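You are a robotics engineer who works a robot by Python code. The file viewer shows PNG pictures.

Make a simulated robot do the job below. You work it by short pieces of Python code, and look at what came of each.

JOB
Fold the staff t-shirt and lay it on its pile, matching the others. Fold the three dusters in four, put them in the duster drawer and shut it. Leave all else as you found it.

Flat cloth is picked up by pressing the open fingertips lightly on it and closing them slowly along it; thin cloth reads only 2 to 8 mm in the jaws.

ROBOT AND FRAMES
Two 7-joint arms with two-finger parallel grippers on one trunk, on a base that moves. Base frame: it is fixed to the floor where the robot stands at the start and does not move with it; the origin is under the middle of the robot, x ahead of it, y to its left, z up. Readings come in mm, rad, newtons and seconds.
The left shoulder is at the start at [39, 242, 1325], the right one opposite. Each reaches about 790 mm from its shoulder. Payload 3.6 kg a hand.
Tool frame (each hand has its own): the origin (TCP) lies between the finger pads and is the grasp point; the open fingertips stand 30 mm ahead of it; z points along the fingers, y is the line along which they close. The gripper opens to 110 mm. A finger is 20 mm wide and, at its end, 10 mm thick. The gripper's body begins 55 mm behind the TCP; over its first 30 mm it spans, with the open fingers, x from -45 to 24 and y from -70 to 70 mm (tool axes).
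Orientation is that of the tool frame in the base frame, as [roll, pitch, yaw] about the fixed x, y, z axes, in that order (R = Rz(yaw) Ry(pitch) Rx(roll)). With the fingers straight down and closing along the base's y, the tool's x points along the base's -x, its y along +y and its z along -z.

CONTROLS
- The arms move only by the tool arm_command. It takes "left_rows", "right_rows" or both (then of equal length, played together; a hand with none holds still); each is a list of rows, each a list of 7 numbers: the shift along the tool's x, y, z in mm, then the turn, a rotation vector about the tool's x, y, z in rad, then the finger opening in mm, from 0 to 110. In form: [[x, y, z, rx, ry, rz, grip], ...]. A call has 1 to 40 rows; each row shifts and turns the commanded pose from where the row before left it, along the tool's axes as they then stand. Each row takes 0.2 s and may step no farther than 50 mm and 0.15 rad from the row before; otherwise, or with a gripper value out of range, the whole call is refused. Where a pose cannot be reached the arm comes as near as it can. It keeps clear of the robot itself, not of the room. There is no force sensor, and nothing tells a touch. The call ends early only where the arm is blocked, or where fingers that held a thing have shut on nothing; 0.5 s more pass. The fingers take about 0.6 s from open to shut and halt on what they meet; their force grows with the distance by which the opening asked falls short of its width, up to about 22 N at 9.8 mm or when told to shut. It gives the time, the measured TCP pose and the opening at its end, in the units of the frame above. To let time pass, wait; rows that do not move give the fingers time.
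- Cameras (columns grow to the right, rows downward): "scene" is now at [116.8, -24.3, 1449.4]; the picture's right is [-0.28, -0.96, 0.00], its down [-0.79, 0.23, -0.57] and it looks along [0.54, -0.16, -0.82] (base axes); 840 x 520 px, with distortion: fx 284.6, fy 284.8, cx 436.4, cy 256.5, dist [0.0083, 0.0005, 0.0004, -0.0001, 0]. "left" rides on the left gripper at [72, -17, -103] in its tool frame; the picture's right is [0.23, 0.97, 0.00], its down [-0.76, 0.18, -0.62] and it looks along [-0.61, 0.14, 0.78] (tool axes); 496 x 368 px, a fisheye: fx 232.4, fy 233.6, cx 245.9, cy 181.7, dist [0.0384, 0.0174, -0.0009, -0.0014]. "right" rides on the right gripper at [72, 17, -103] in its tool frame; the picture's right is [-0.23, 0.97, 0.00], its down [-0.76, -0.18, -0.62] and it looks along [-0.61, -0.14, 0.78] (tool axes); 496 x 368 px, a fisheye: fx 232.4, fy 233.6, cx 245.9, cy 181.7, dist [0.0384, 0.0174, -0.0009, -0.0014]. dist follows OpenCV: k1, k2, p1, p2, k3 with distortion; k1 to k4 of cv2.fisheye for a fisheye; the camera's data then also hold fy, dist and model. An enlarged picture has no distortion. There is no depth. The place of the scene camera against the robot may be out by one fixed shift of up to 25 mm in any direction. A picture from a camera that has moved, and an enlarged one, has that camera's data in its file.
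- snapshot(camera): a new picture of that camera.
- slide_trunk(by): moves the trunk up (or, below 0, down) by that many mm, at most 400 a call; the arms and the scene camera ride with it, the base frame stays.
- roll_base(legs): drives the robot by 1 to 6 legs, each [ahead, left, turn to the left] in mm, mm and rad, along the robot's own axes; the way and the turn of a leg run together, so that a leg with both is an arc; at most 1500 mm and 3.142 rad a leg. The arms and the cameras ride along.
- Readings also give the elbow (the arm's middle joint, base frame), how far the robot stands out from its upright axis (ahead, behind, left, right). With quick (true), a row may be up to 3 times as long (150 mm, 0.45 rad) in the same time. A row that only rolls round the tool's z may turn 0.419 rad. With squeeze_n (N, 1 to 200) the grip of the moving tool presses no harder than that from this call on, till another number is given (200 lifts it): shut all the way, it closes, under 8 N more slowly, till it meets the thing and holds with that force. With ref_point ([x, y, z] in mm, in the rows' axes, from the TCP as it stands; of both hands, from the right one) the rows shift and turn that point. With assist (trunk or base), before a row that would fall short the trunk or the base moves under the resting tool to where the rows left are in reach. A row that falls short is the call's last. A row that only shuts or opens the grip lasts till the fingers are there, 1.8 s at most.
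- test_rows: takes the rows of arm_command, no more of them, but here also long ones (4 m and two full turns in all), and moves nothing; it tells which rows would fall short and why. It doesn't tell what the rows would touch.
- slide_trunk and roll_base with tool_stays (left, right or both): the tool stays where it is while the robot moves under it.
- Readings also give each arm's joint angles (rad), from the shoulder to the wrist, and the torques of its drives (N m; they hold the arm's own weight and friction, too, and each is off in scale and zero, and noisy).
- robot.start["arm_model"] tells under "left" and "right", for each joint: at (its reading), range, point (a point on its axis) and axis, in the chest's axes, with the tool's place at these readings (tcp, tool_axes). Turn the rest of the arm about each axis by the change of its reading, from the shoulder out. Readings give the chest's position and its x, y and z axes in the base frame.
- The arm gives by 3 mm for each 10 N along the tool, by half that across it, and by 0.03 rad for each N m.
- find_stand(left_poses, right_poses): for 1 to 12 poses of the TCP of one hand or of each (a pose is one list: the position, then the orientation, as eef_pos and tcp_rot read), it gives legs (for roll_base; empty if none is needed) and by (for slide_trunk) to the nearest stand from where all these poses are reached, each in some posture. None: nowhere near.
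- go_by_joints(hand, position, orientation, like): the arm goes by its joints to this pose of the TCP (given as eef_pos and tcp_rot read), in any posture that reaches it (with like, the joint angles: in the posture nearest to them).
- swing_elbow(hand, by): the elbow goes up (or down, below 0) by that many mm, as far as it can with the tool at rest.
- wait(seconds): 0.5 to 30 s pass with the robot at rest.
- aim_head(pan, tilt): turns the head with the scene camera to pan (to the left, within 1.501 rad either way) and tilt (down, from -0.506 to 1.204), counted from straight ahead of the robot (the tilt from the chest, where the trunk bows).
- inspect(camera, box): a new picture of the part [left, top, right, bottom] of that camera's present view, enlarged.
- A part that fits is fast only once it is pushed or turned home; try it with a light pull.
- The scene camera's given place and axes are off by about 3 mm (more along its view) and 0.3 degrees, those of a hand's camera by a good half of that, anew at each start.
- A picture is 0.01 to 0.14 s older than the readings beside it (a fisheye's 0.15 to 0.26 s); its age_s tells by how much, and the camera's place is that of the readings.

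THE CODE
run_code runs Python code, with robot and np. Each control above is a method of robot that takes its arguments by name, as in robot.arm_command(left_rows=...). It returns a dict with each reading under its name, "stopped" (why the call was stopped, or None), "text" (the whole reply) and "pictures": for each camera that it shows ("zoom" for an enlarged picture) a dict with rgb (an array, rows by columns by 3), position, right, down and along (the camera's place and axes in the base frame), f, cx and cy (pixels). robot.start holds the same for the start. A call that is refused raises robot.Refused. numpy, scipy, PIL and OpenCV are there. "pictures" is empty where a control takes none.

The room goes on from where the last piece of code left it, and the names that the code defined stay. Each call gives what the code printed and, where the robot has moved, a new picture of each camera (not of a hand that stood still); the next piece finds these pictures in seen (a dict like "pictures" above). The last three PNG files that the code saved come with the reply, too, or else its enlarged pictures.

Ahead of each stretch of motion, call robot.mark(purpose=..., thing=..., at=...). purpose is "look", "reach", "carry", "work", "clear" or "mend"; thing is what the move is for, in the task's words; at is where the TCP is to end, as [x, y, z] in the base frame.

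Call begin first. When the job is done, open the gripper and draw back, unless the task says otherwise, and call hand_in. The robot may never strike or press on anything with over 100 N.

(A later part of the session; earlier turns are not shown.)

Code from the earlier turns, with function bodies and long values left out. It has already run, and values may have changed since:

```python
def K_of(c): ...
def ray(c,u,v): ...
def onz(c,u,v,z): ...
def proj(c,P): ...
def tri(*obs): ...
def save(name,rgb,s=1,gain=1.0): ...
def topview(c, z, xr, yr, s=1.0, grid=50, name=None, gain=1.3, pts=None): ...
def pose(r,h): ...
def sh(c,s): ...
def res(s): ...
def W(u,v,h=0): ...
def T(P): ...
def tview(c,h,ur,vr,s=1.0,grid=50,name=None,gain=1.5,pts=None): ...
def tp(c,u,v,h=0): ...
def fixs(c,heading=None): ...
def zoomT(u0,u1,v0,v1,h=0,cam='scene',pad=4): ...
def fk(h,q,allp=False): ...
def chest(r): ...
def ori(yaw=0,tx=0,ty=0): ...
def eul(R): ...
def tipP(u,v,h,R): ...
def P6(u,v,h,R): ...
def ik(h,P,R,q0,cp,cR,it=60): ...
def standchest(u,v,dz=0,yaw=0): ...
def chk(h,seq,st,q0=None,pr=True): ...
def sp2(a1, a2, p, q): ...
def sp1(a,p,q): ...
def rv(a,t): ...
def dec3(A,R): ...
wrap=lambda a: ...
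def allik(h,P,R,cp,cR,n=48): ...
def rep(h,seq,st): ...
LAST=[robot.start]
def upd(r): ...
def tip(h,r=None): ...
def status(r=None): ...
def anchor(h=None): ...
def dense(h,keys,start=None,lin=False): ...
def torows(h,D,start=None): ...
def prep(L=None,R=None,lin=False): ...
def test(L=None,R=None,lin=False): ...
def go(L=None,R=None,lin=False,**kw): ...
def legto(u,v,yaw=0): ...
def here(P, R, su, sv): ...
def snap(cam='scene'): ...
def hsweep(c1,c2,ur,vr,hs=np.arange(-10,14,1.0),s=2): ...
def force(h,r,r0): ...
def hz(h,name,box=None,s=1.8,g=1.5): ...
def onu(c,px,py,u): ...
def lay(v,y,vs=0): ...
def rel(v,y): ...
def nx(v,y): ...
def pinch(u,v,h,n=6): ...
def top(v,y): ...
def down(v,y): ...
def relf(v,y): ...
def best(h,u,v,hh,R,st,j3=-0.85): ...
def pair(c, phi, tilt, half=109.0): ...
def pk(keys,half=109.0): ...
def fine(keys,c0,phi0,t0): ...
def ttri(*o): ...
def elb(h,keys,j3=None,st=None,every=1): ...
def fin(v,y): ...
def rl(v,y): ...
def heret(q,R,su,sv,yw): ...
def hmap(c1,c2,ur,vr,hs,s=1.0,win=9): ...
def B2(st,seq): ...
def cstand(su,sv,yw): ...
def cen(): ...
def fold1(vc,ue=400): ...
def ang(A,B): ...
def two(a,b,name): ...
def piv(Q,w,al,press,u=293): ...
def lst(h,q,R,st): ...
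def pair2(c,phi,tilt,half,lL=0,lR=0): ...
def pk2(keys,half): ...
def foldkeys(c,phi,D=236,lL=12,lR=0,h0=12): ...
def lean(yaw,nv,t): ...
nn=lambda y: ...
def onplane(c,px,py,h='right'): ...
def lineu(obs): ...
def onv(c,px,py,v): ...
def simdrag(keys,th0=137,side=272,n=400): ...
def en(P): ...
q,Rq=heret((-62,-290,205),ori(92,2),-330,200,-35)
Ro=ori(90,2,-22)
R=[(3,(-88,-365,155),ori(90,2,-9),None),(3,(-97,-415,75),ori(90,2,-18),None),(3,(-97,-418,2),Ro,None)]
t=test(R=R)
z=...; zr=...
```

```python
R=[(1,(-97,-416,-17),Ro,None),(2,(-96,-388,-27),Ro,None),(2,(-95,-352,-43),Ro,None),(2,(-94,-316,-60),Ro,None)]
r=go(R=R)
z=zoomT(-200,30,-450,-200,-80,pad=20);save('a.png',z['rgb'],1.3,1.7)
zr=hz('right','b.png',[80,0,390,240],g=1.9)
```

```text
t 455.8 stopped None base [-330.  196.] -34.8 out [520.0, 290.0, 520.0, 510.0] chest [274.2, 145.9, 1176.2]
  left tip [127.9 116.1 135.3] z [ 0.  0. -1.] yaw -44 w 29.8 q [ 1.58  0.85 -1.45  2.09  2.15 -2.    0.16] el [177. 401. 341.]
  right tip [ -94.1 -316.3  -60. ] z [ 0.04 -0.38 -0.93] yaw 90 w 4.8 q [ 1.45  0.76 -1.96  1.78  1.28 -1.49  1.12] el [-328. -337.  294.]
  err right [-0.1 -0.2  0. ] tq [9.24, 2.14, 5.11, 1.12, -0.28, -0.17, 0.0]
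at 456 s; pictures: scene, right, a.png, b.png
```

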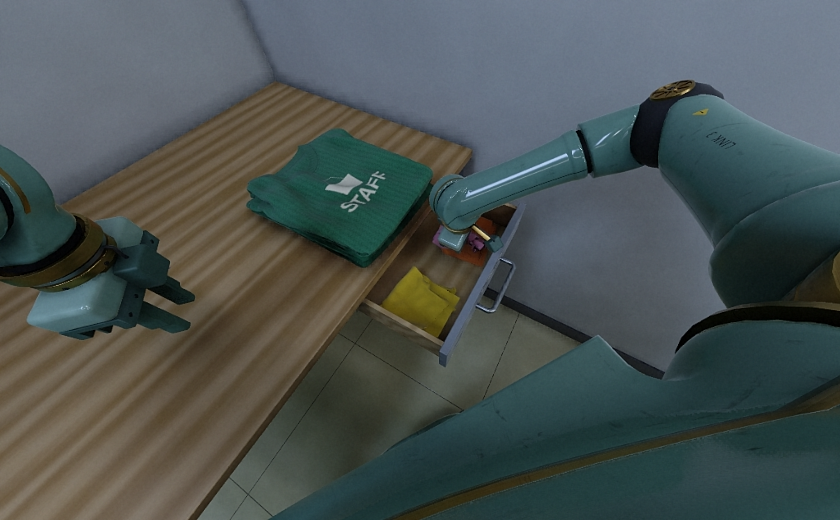

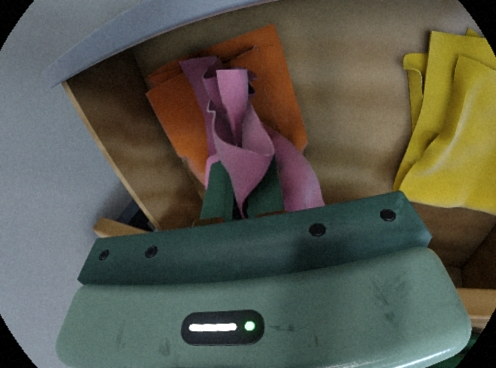

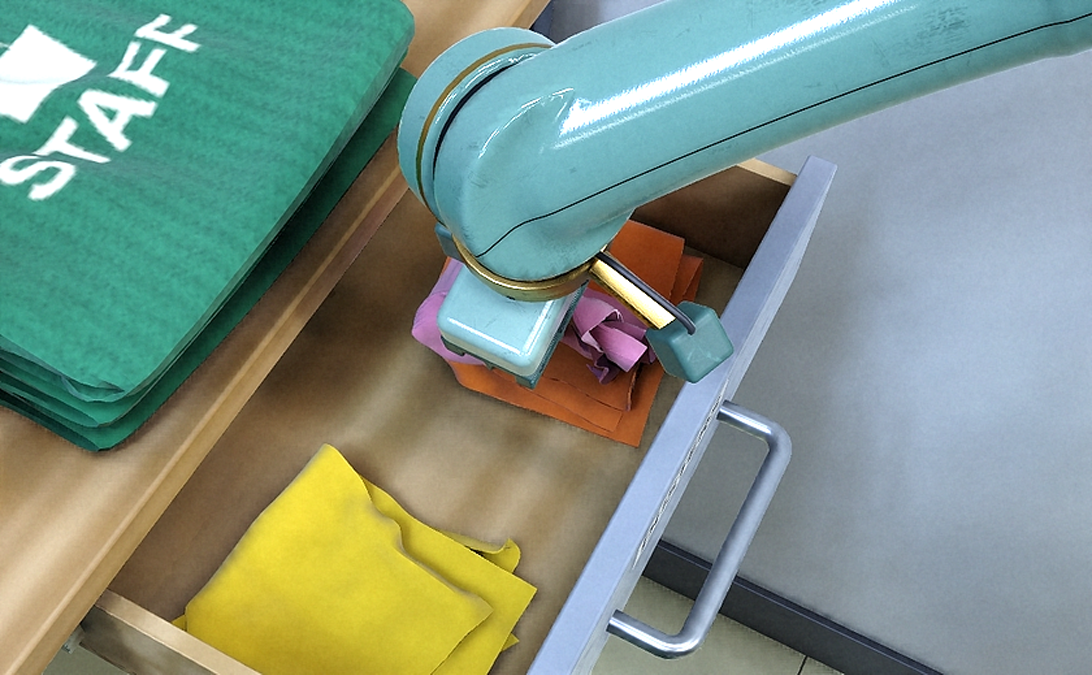

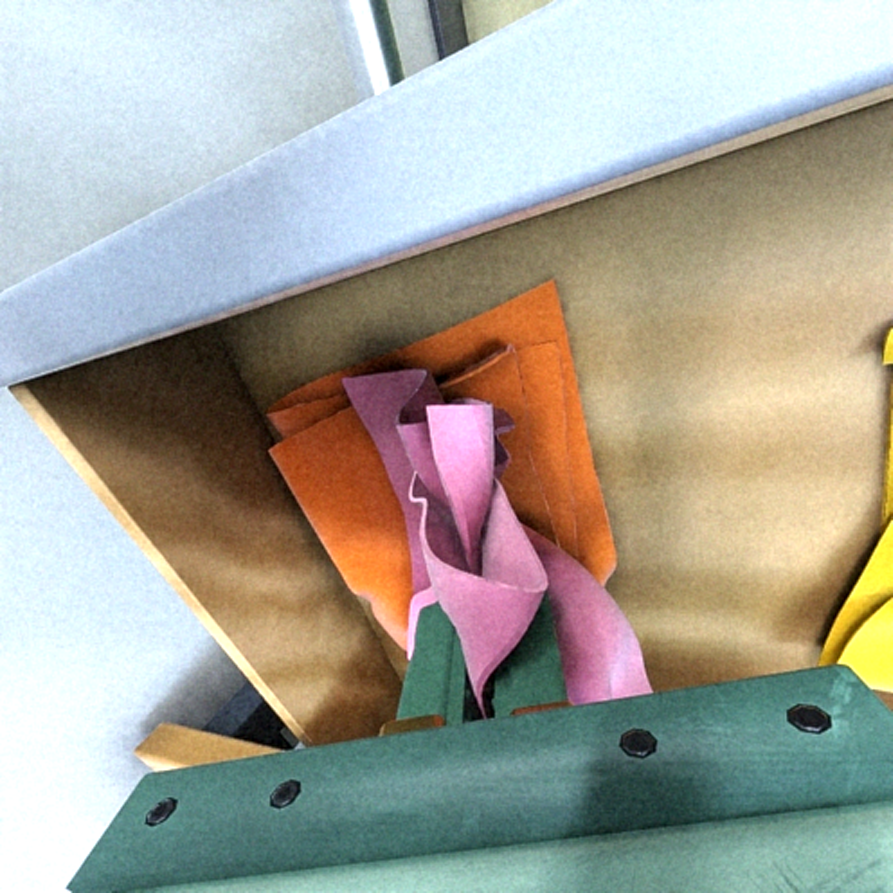

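```python
Ro2=ori(90,2,-24)
R=[(2,(-93,-278,-78),Ro,None),(2,(-92,-250,-93),Ro2,None),(1,(-92,-238,-101),Ro2,None),(2,None,None,22),(2,(-92,-218,-80),None,22),(2,(-93,-190,-42),None,24),(3,(-100,-178,25),ori(90,2,-10),26)]
t=test(R=R)
if 'every row' in t['text']:
    r=go(R=R)
    z=zoomT(-200,30,-450,-80,-100,pad=15);save('a.png',z['rgb'],1.3,1.7)
    zr=hz('right','b.png',[40,0,350,240],g=1.9)
```

```text
14 rows: every row is in reach
t 459.4 stopped None base [-330.  196.] -34.8 out [480.0, 290.0, 520.0, 490.0] chest [274.2, 145.9, 1175.8]
  left tip [127.8 116.3 135.1] z [ 0.  0. -1.] yaw -44 w 29.8 q [ 1.58  0.85 -1.45  2.09  2.15 -2.    0.16] el [177. 401. 341.]
  right tip [-100.  -177.9   25.7] z [ 0.04 -0.17 -0.98] yaw 90 w 24.8 q [ 1.58  0.71 -1.86  2.14  1.64 -1.71  1.44] el [-305. -337.  325.]
  err right [-0.1 -0.   0.7] tq [8.31, 0.7, 5.31, 1.71, -0.09, -0.01, 0.0]
at 459 s; pictures: scene, right, a.png, b.png
```

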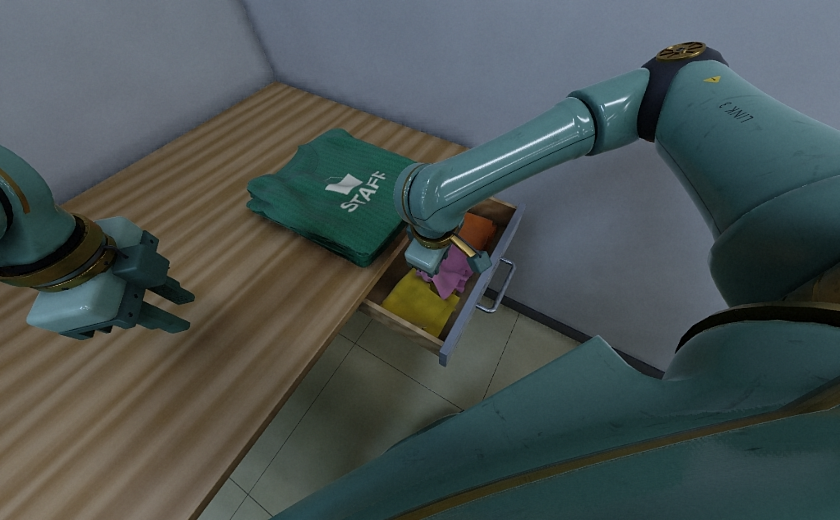

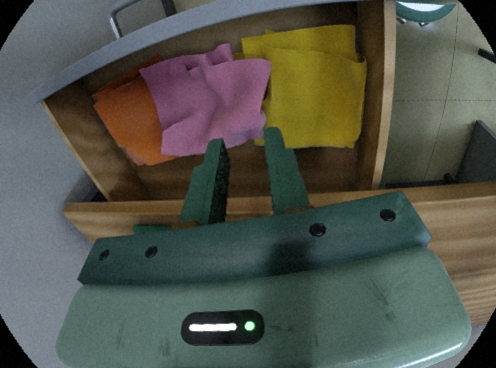

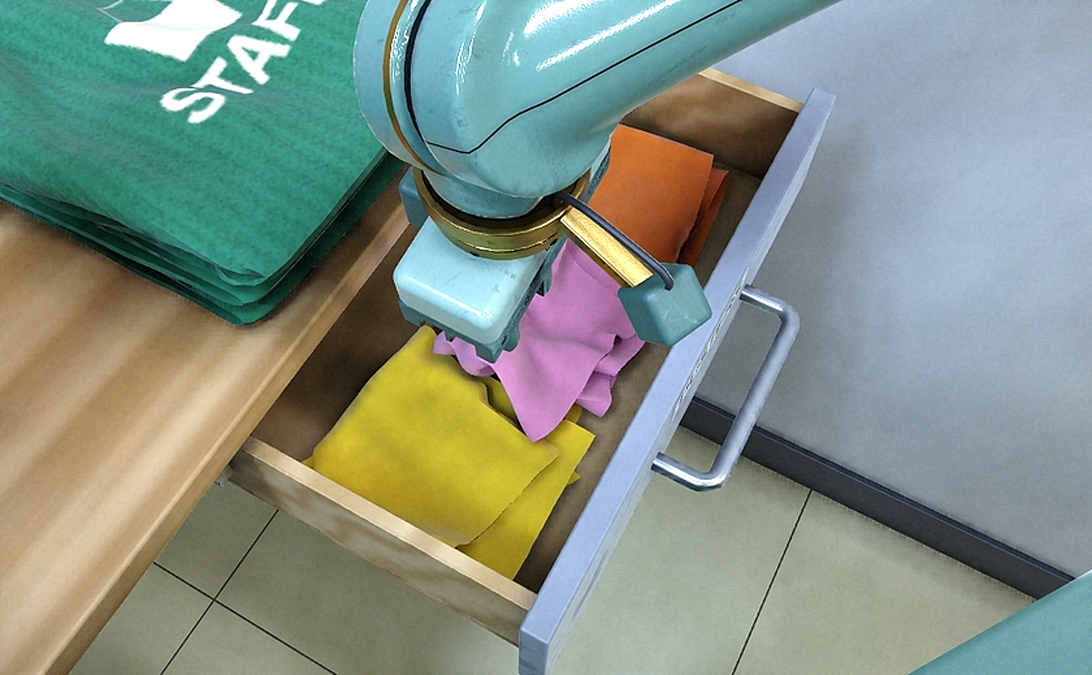

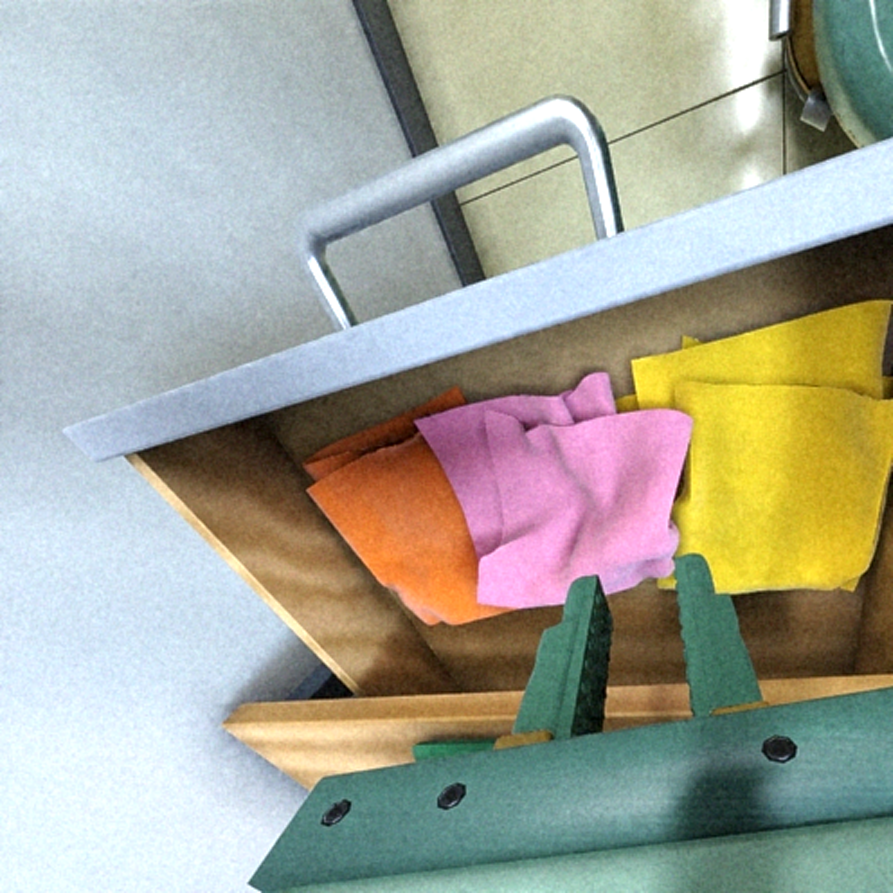

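```python
zr=hz('right','a.png',[130,35,290,175],s=2,g=2.0)
tview(zr,-112,(-170,20),(-370,-140),4,25,'b.png',2.0)
z2=zoomT(-160,0,-300,-150,-110,pad=4);save('c.png',z2['rgb'],1.2,1.8)
```

```text
at 459 s; pictures: a.png, b.png, c.png
```

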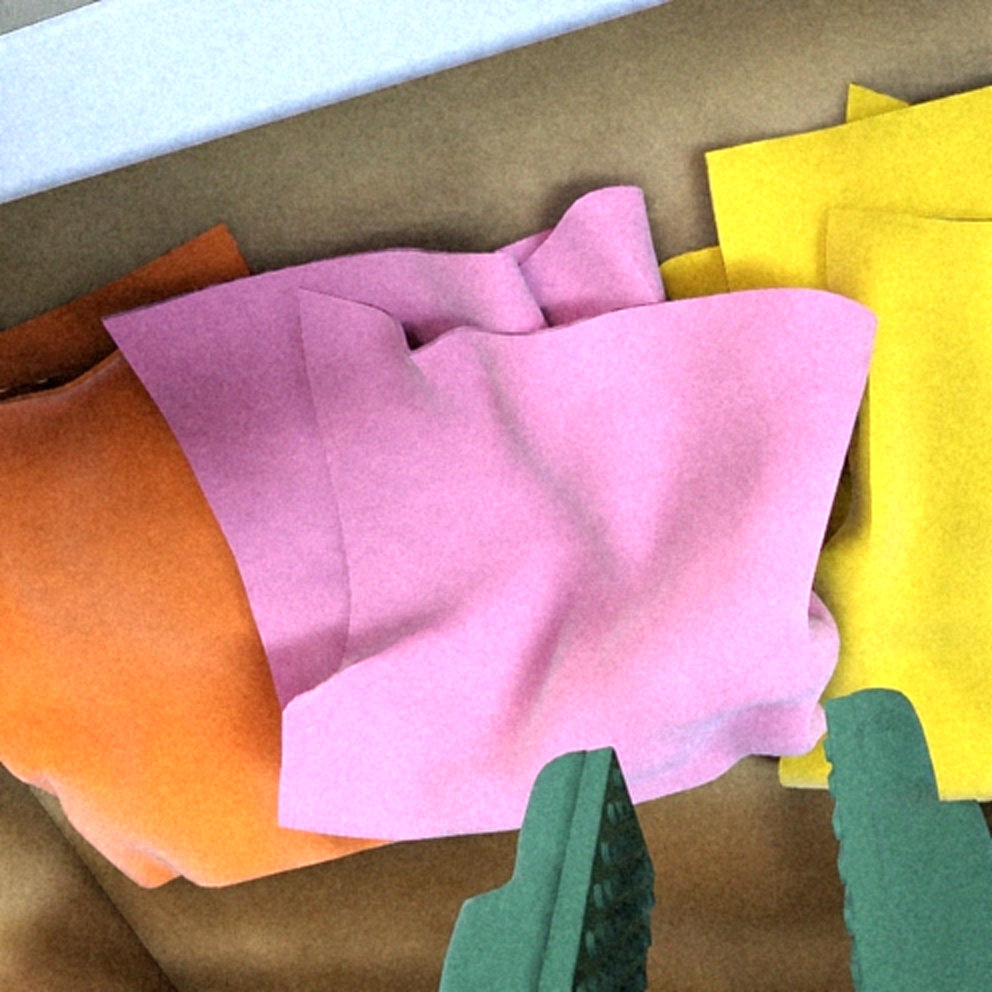

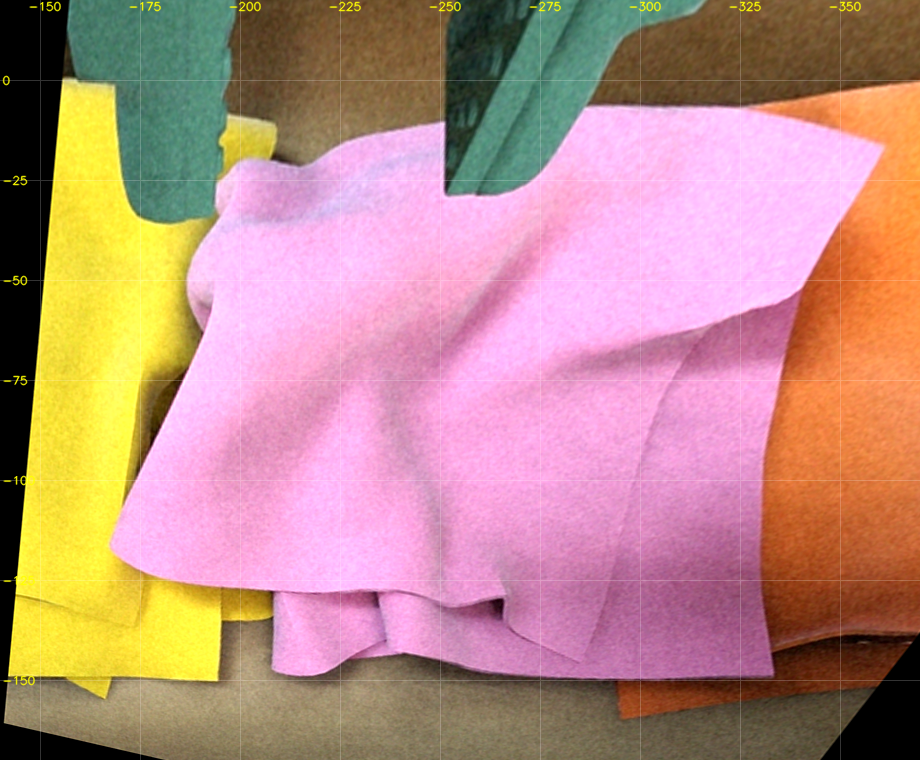

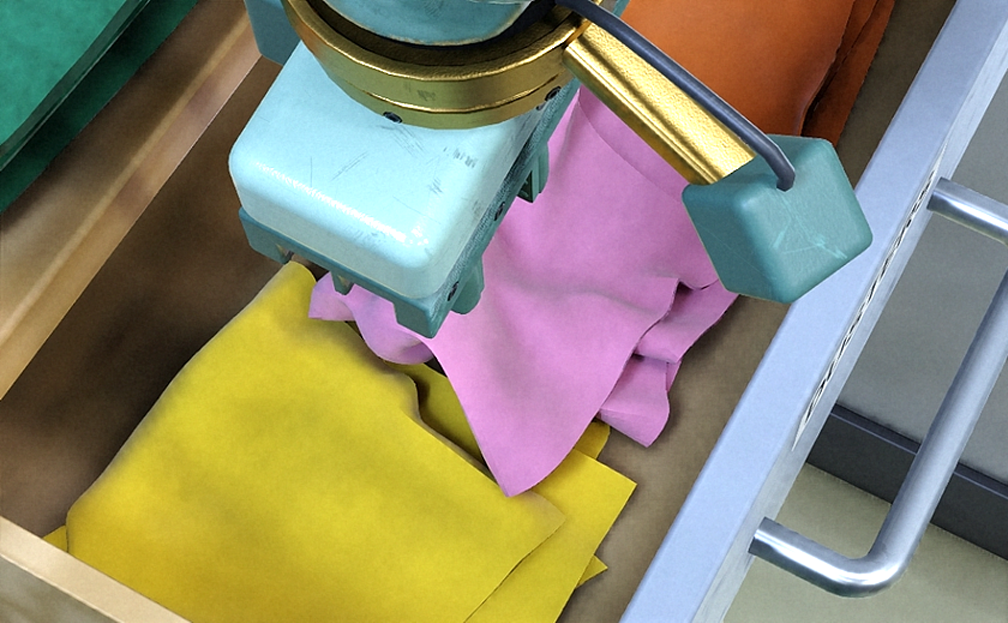

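```python
zr0=zr
Rs=ori(90,2,4)
R=[(3,(-112,-235,-20),ori(90,2,0),10),(2,(-116,-252,-68),Rs,0)]
t=test(R=R)
if 'every row' in t['text']:
    robot.mark(purpose='mend',thing='pink duster',at=[float(x) for x in W(-116,-255,-85)])
    r=go(R=R)
    zr=hz('right','a.png',[110,20,370,240],s=2,g=2.0)
    z=zoomT(-180,20,-380,-130,-105,pad=6);save('b.png',z['rgb'],1.2,1.8)
```

```text
5 rows: every row is in reach
t 460.8 stopped None base [-330.  196.] -34.8 out [490.0, 290.0, 520.0, 540.0] chest [274.2, 145.7, 1175.8]
  left tip [127.8 116.1 135.3] z [ 0.  0. -1.] yaw -44 w 29.8 q [ 1.58  0.85 -1.45  2.09  2.15 -2.    0.16] el [177. 401. 341.]
  right tip [-115.7 -252.1  -68.3] z [ 0.04  0.07 -1.  ] yaw 90 w 0.0 q [ 1.32  0.89 -1.76  1.79  1.6  -1.28  0.73] el [-373. -342.  280.]
  err right [ 0.2 -0.1 -0.3] tq [8.89, 3.78, 5.21, 2.66, -0.09, 0.04, 0.06]
at 461 s; pictures: scene, right, a.png, b.png
```

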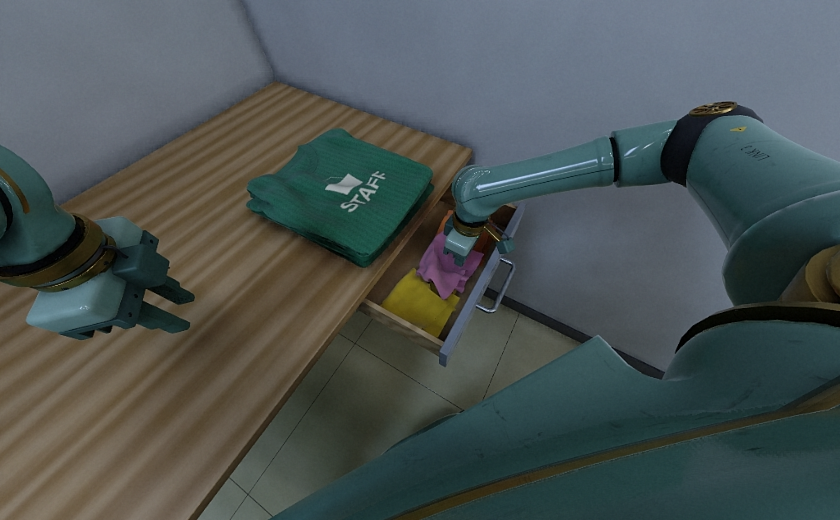

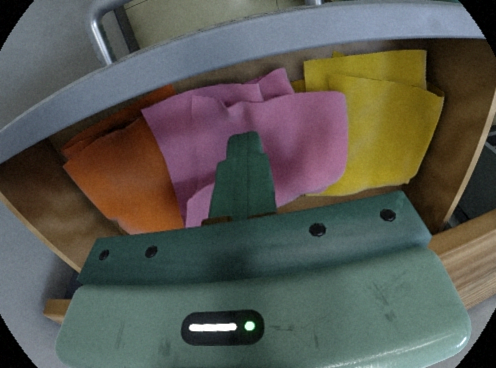

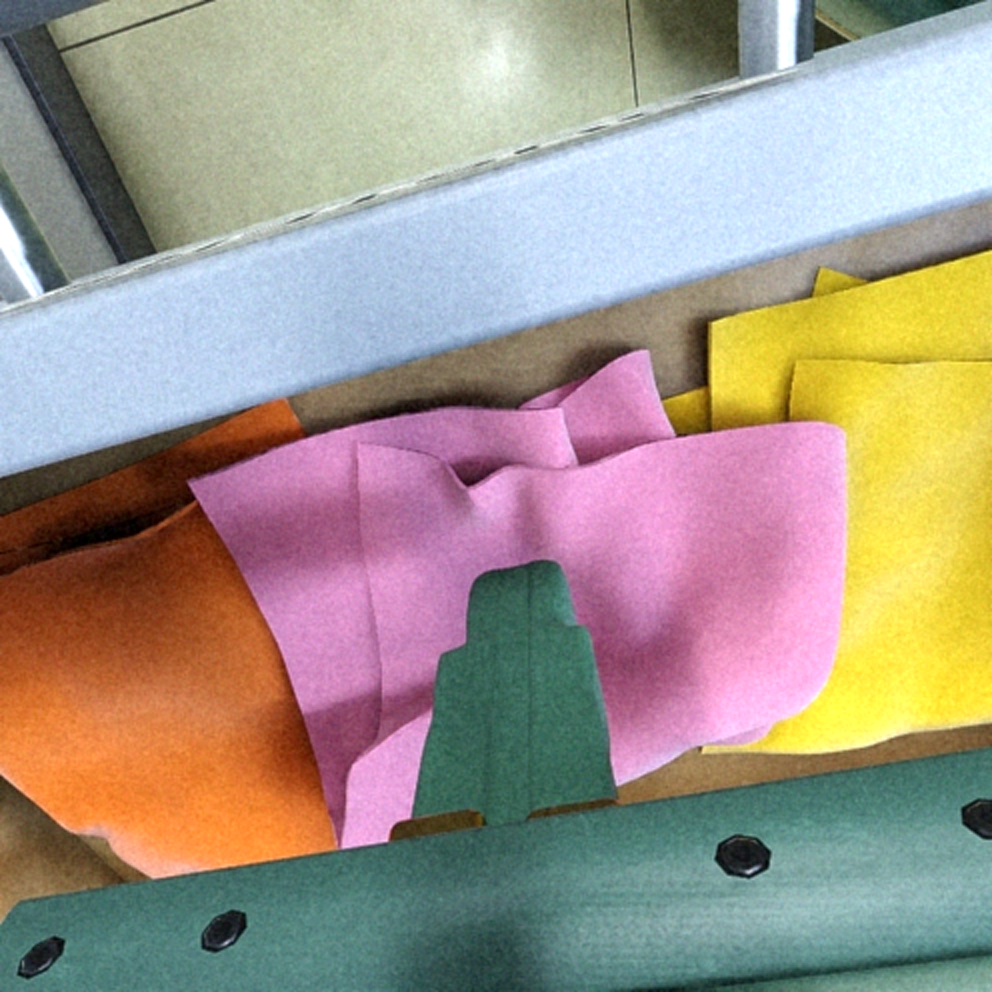

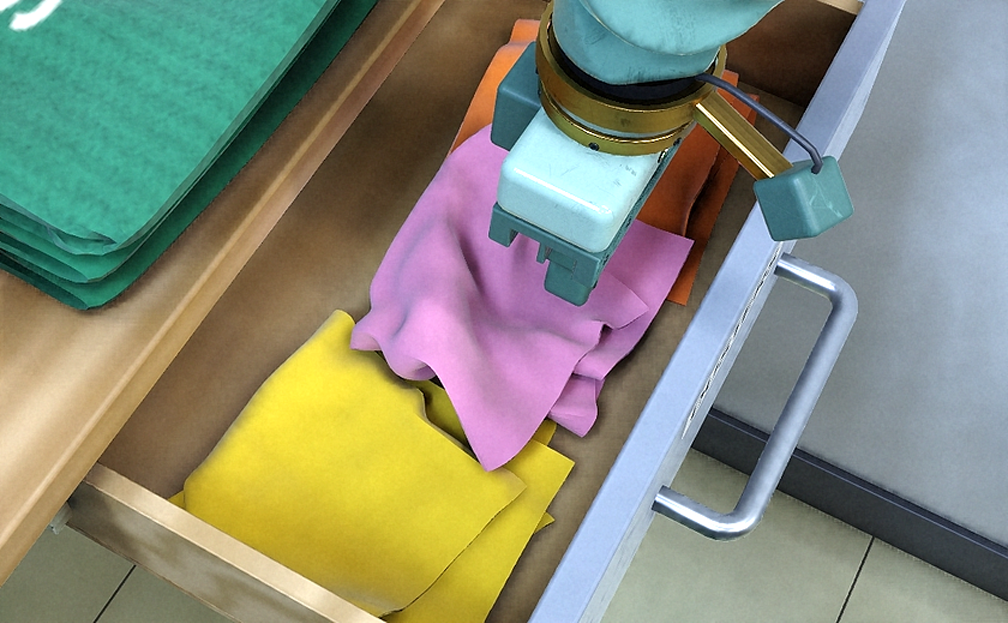

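```python
for nm,p,q in[('orange floor corner',(224,223),(287,399)),('2nd layer corner',(103,320),(188,481)),('top corner',(302,288),(358,443)),('wrinkle',(412,349),(467,486)),('inner S',(510,253),(561,408)),('inner spine',(638,187),(648,351)),('yellow 2nd',(706,152),(710,322)),('yellow low',(850,84),(820,268)),('outer spine',(876,318),(843,430)),('fold corner yellow',(780,786),(702,750))]:
    print(nm,ttri((zr0,p[0]/2,p[1]/2),(zr,q[0]/2,q[1]/2)))
```

```text
orange floor corner (array([-158., -297., -114.]), [1.2, 1.2])
2nd layer corner (array([-150., -321.,  -96.]), [0.3, 0.3])
top corner (array([-145., -284., -111.]), [0.7, 0.7])
wrinkle (array([-131., -260., -101.]), [0.6, 0.6])
inner S (array([-143., -234., -103.]), [0.8, 0.8])
inner spine (array([-146., -210., -117.]), [0.9, 0.9])
yellow 2nd (array([-149., -195., -116.]), [0.9, 0.9])
yellow low (array([-153., -167., -121.]), [1.0, 1.0])
outer spine (array([-118., -166., -106.]), [0.2, 0.2])
fold corner yellow (array([ -13., -208., -108.]), [0.5, 0.5])
at 461 s; pictures: none, as the robot has not moved
```

```python
r=go(R=[(2,(-117,-254,-104),Rs,0),(1,(-117,-256,-113),Rs,0),(4,(-118,-298,-111),Rs,0)],lin=True)
zr=hz('right','a.png',[130,20,390,240],s=2,g=2.0)
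z=zoomT(-180,20,-380,-130,-105,pad=6);save('b.png',z['rgb'],1.2,1.8)
```

```text
t 462.5 stopped None base [-330.  196.] -34.8 out [520.0, 290.0, 520.0, 530.0] chest [274.0, 145.8, 1176.2]
  left tip [127.8 116.1 135.3] z [ 0.  0. -1.] yaw -44 w 29.8 q [ 1.58  0.85 -1.45  2.09  2.15 -2.    0.16] el [177. 401. 341.]
  right tip [-118.5 -297.6 -110.7] z [ 0.04  0.07 -1.  ] yaw 90 w 0.0 q [ 1.25  0.87 -1.76  1.56  1.62 -1.16  0.49] el [-370. -337.  264.]
  err right [-0.5  0.3  0.3] tq [8.61, 4.58, 4.95, 1.96, -0.11, 0.12, 0.06]
at 463 s; pictures: scene, right, a.png, b.png
```

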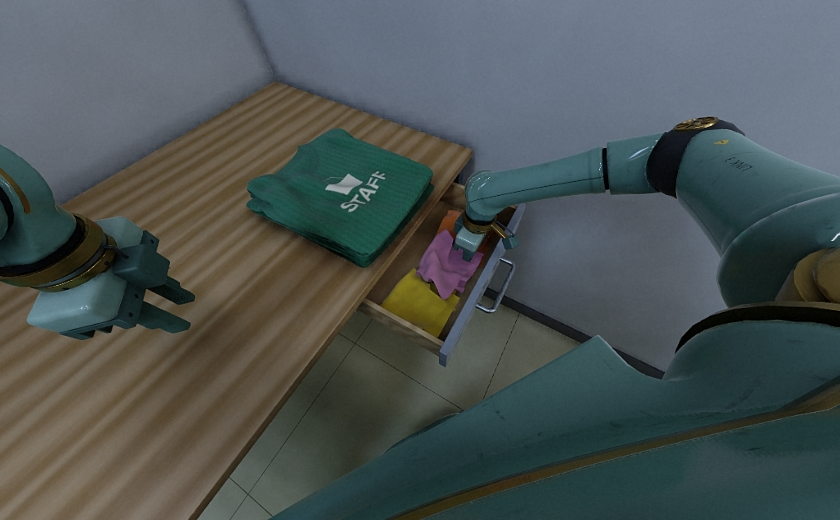

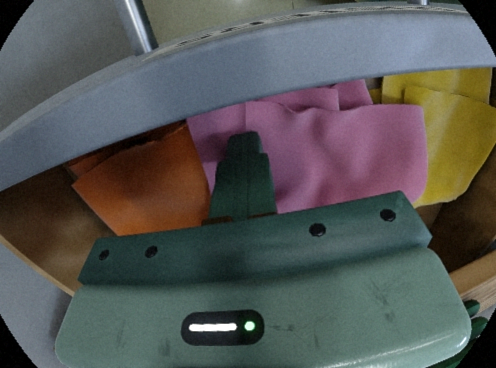

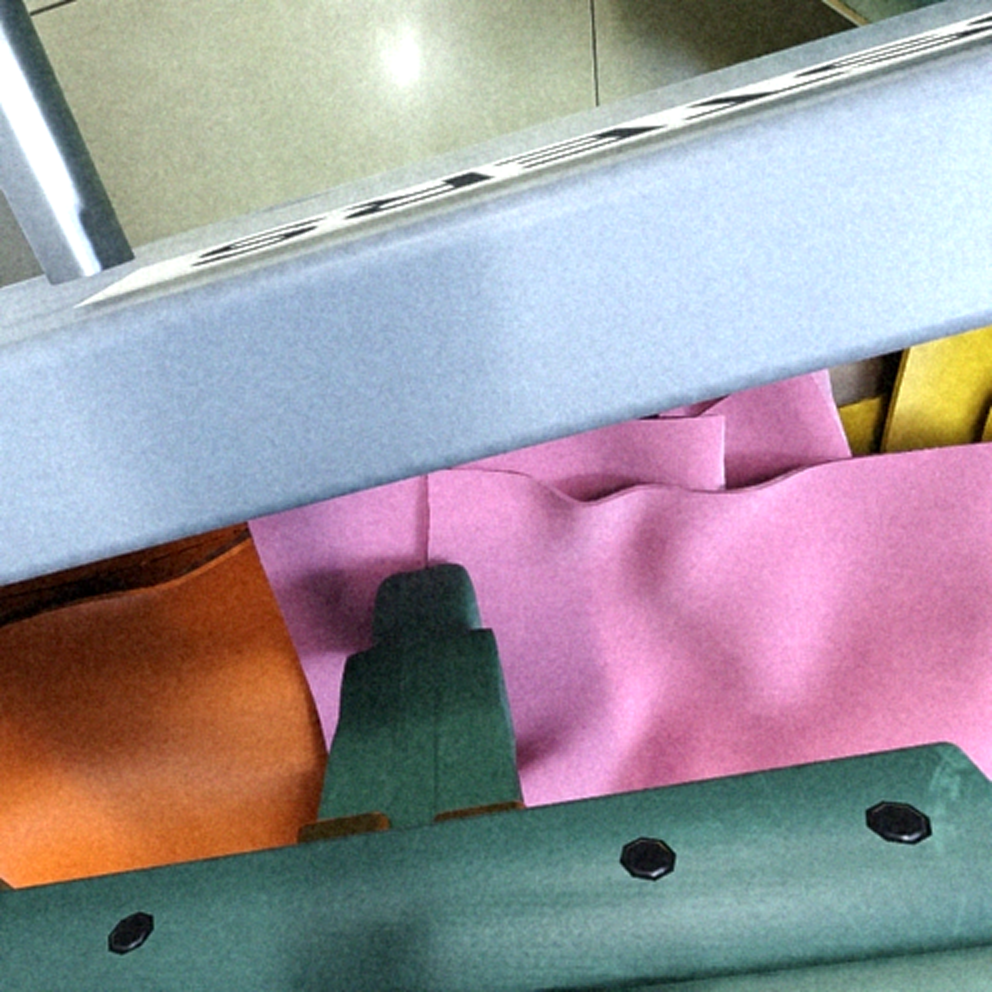

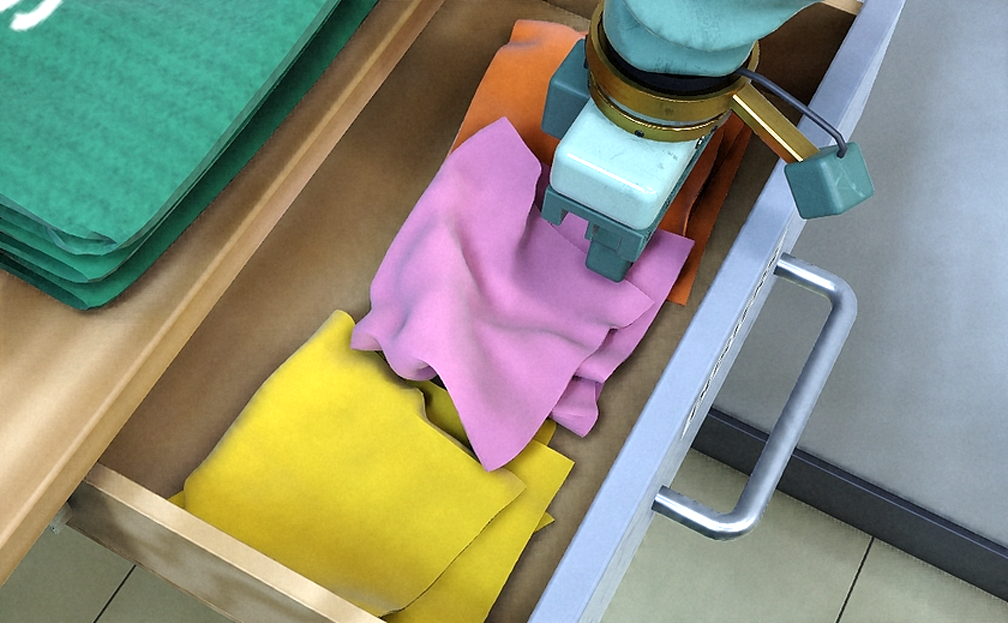

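```python
Rs=ori(90,1,0);r0=LAST[0]
r=go(R=[(1,(-118,-293,-98),Rs,8),(2,(-118,-271,-100),Rs,24),(2,(-118,-270,-119),Rs,24)],lin=True)
print(force('right',r,r0))
zr=hz('right','a.png',[130,40,370,240],s=2,g=2.2)
```

```text
t 463.9 stopped None base [-330.  196.] -34.8 out [500.0, 290.0, 520.0, 520.0] chest [273.7, 146.7, 1176.5]
  left tip [127.5 116.4 135.7] z [ 0.  0. -1.] yaw -44 w 29.8 q [ 1.58  0.85 -1.45  2.09  2.15 -2.    0.16] el [177. 401. 341.]
  right tip [-118.1 -270.  -116.8] z [ 0.02 -0.   -1.  ] yaw 90 w 23.8 q [ 1.25  0.82 -1.79  1.64  1.48 -1.21  0.7 ] el [-358. -332.  258.]
  err right [-0.1  0.   2.2] tq [7.31, 2.64, 3.59, 1.55, -0.06, 0.11, 0.04]
[-1.6 -0.8  5.7]
at 464 s; pictures: scene, right, a.png
```

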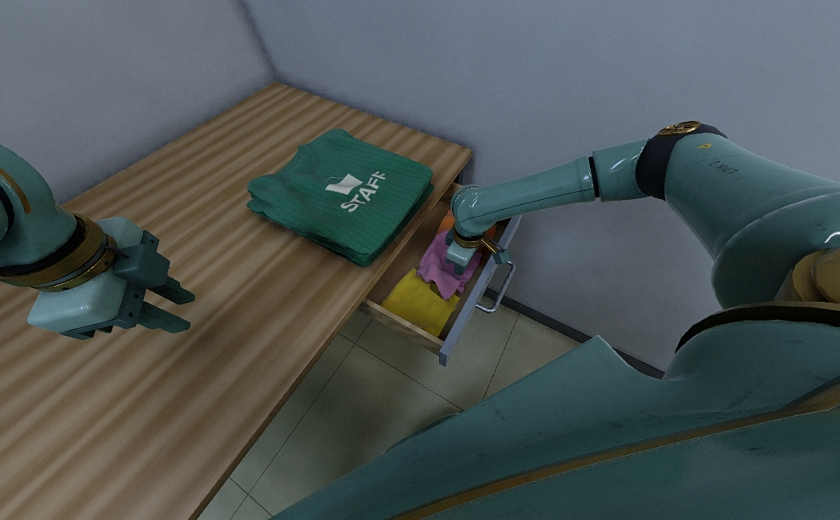

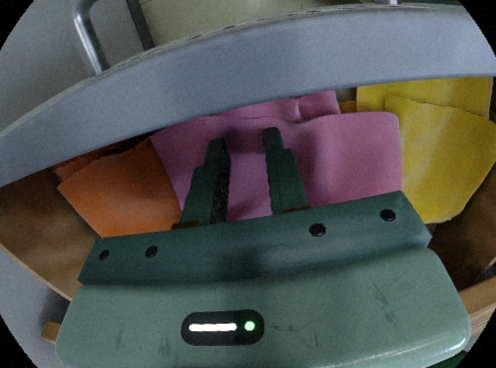

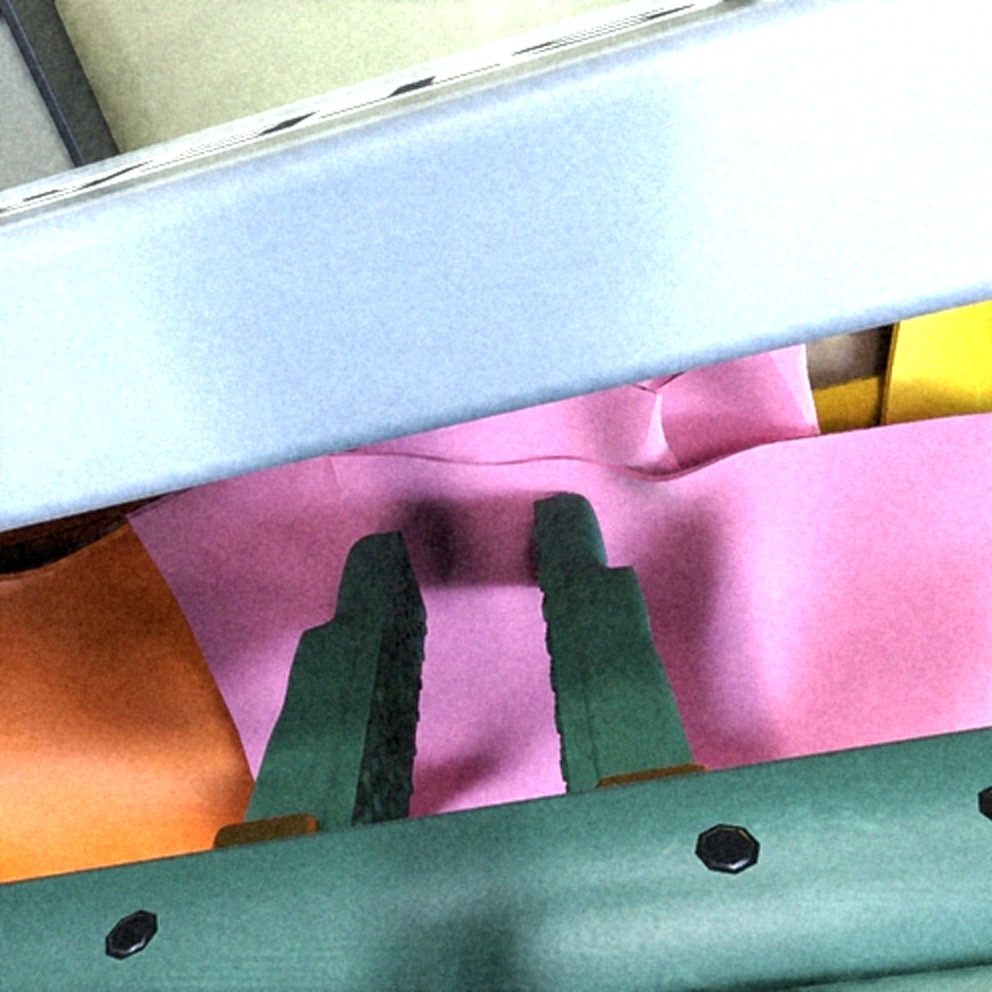

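```python
r=go(R=[(2,(-118,-277,-119),Rs,10),(1,(-118,-279,-119),Rs,0)],lin=True)
if r['right_gripper_width']>1.2:
    r=go(R=[(2,(-119,-283,-102),Rs,0),(3,(-121,-316,-96),Rs,0)],lin=True)
zr=hz('right','a.png',[130,40,400,240],s=2,g=2.2)
z=zoomT(-180,20,-380,-130,-105,pad=6);save('b.png',z['rgb'],1.2,1.8)
```

```text
t 465.0 stopped None base [-330.  196.] -34.8 out [500.0, 290.0, 520.0, 520.0] chest [274.1, 146.4, 1176.3]
  left tip [127.8 116.4 135.5] z [ 0.  0. -1.] yaw -44 w 29.8 q [ 1.58  0.85 -1.45  2.09  2.15 -2.    0.16] el [177. 401. 341.]
  right tip [-117.5 -277.8 -117.1] z [ 0.01  0.   -1.  ] yaw 90 w 1.6 q [ 1.25  0.82 -1.79  1.62  1.5  -1.2   0.67] el [-359. -332.  259.]
  err right [0.6 1.2 1.9] tq [7.22, 5.11, 3.66, -0.03, -0.29, -0.11, -0.01]
t 466.5 stopped None base [-330.  196.] -34.8 out [520.0, 290.0, 520.0, 540.0] chest [274.4, 145.8, 1176.2]
  left tip [127.9 115.9 135.4] z [ 0.  0. -1.] yaw -44 w 29.8 q [ 1.58  0.85 -1.45  2.09  2.15 -2.    0.16] el [177. 401. 341.]
  right tip [-121.  -316.2  -96.3] z [ 0.01  0.   -1.  ] yaw 90 w 1.6 q [ 1.29  0.88 -1.76  1.58  1.59 -1.23  0.55] el [-372. -339.  273.]
  err right [ 0.1 -0.3 -0.3] tq [8.61, 3.38, 4.98, 1.49, -0.15, 0.04, 0.06]
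at 467 s; pictures: scene, right, a.png, b.png
```

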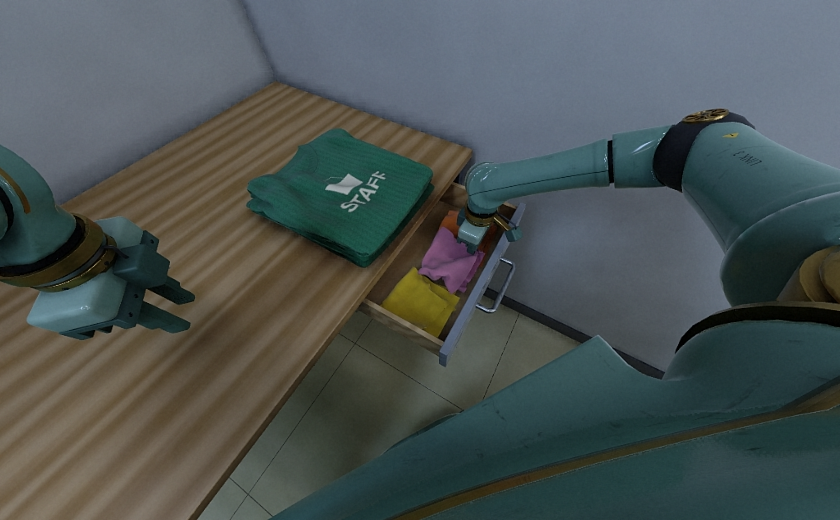

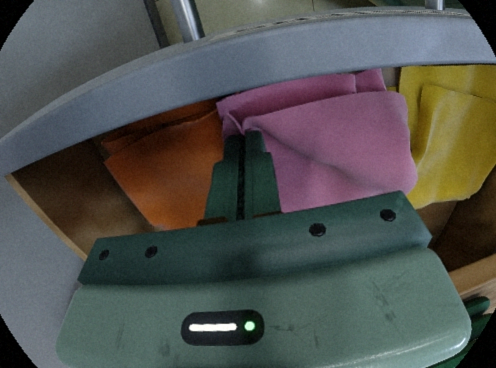

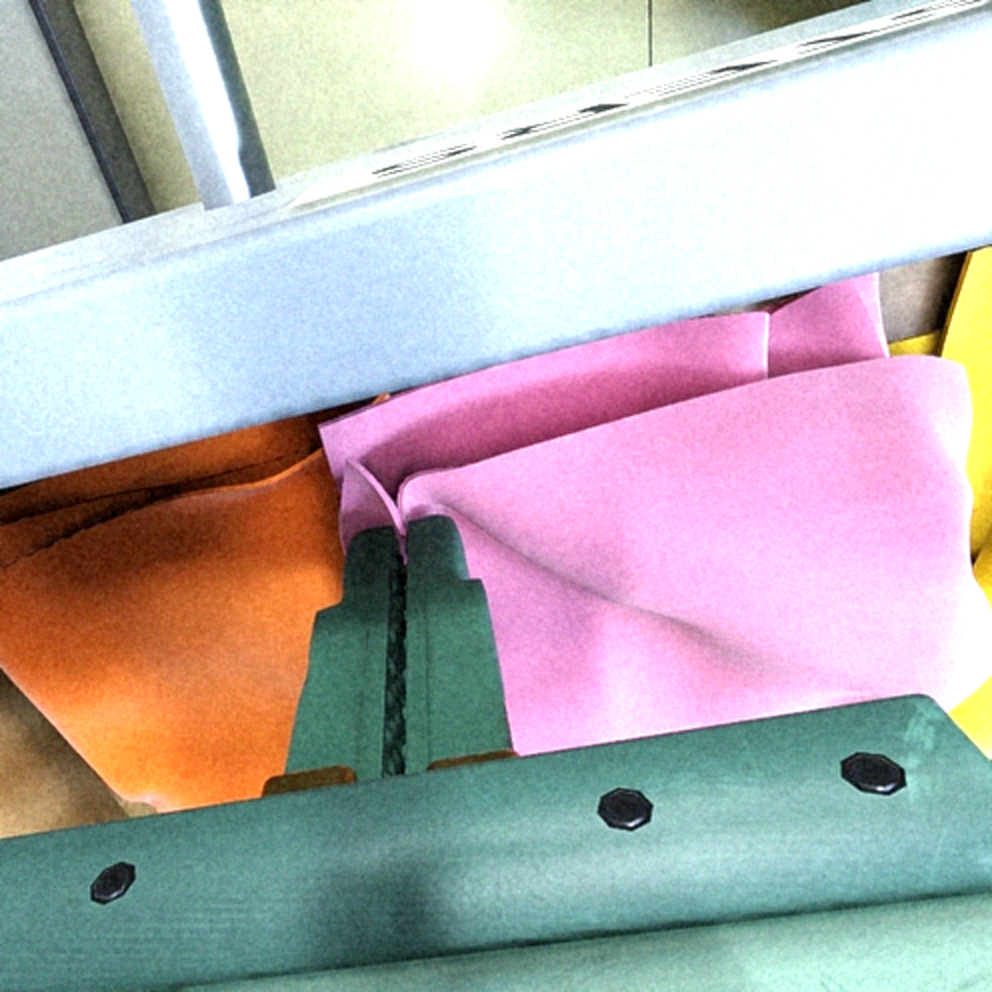

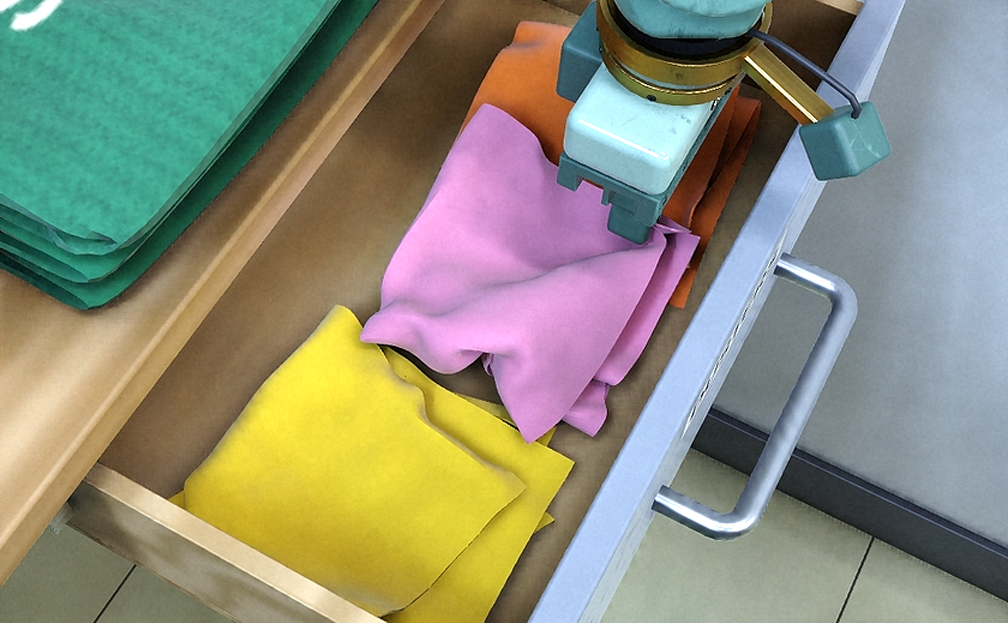

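```python
robot.mark(purpose='clear',thing='pink duster',at=[float(x) for x in W(-150,-320,60)])
r=go(R=[(1,(-121,-315,-104),Rs,0),(2,(-121,-315,-103),Rs,22),(2,(-121,-318,-55),Rs,24),(3,(-128,-345,35),ori(104,4),26)])
zr=hz('right','a.png',[170,20,400,220],s=2,g=2.0)
z=zoomT(-180,20,-440,-70,-105,pad=6);save('b.png',z['rgb'],1.3,1.8)
tview(z,-112,(-190,40),(-460,-50),2.6,50,'c.png',1.8)
```

```text
t 469.0 stopped None base [-330.  196.] -34.8 out [530.0, 290.0, 520.0, 570.0] chest [274.4, 145.5, 1175.8]
  left tip [127.5 116.2 135.3] z [ 0.  0. -1.] yaw -44 w 29.8 q [ 1.58  0.85 -1.45  2.09  2.15 -2.    0.16] el [177. 401. 341.]
  right tip [-127.9 -345.1   35.4] z [ 0.07  0.   -1.  ] yaw 104 w 24.6 q [ 1.53  1.1  -1.69  1.81  1.82 -1.47  0.32] el [-422. -355.  335.]
  err right [ 0.  -0.2  0.4] tq [8.64, 1.47, 5.86, 0.45, 0.02, 0.0, 0.05]
at 469 s; pictures: scene, right, a.png, b.png, c.png
```

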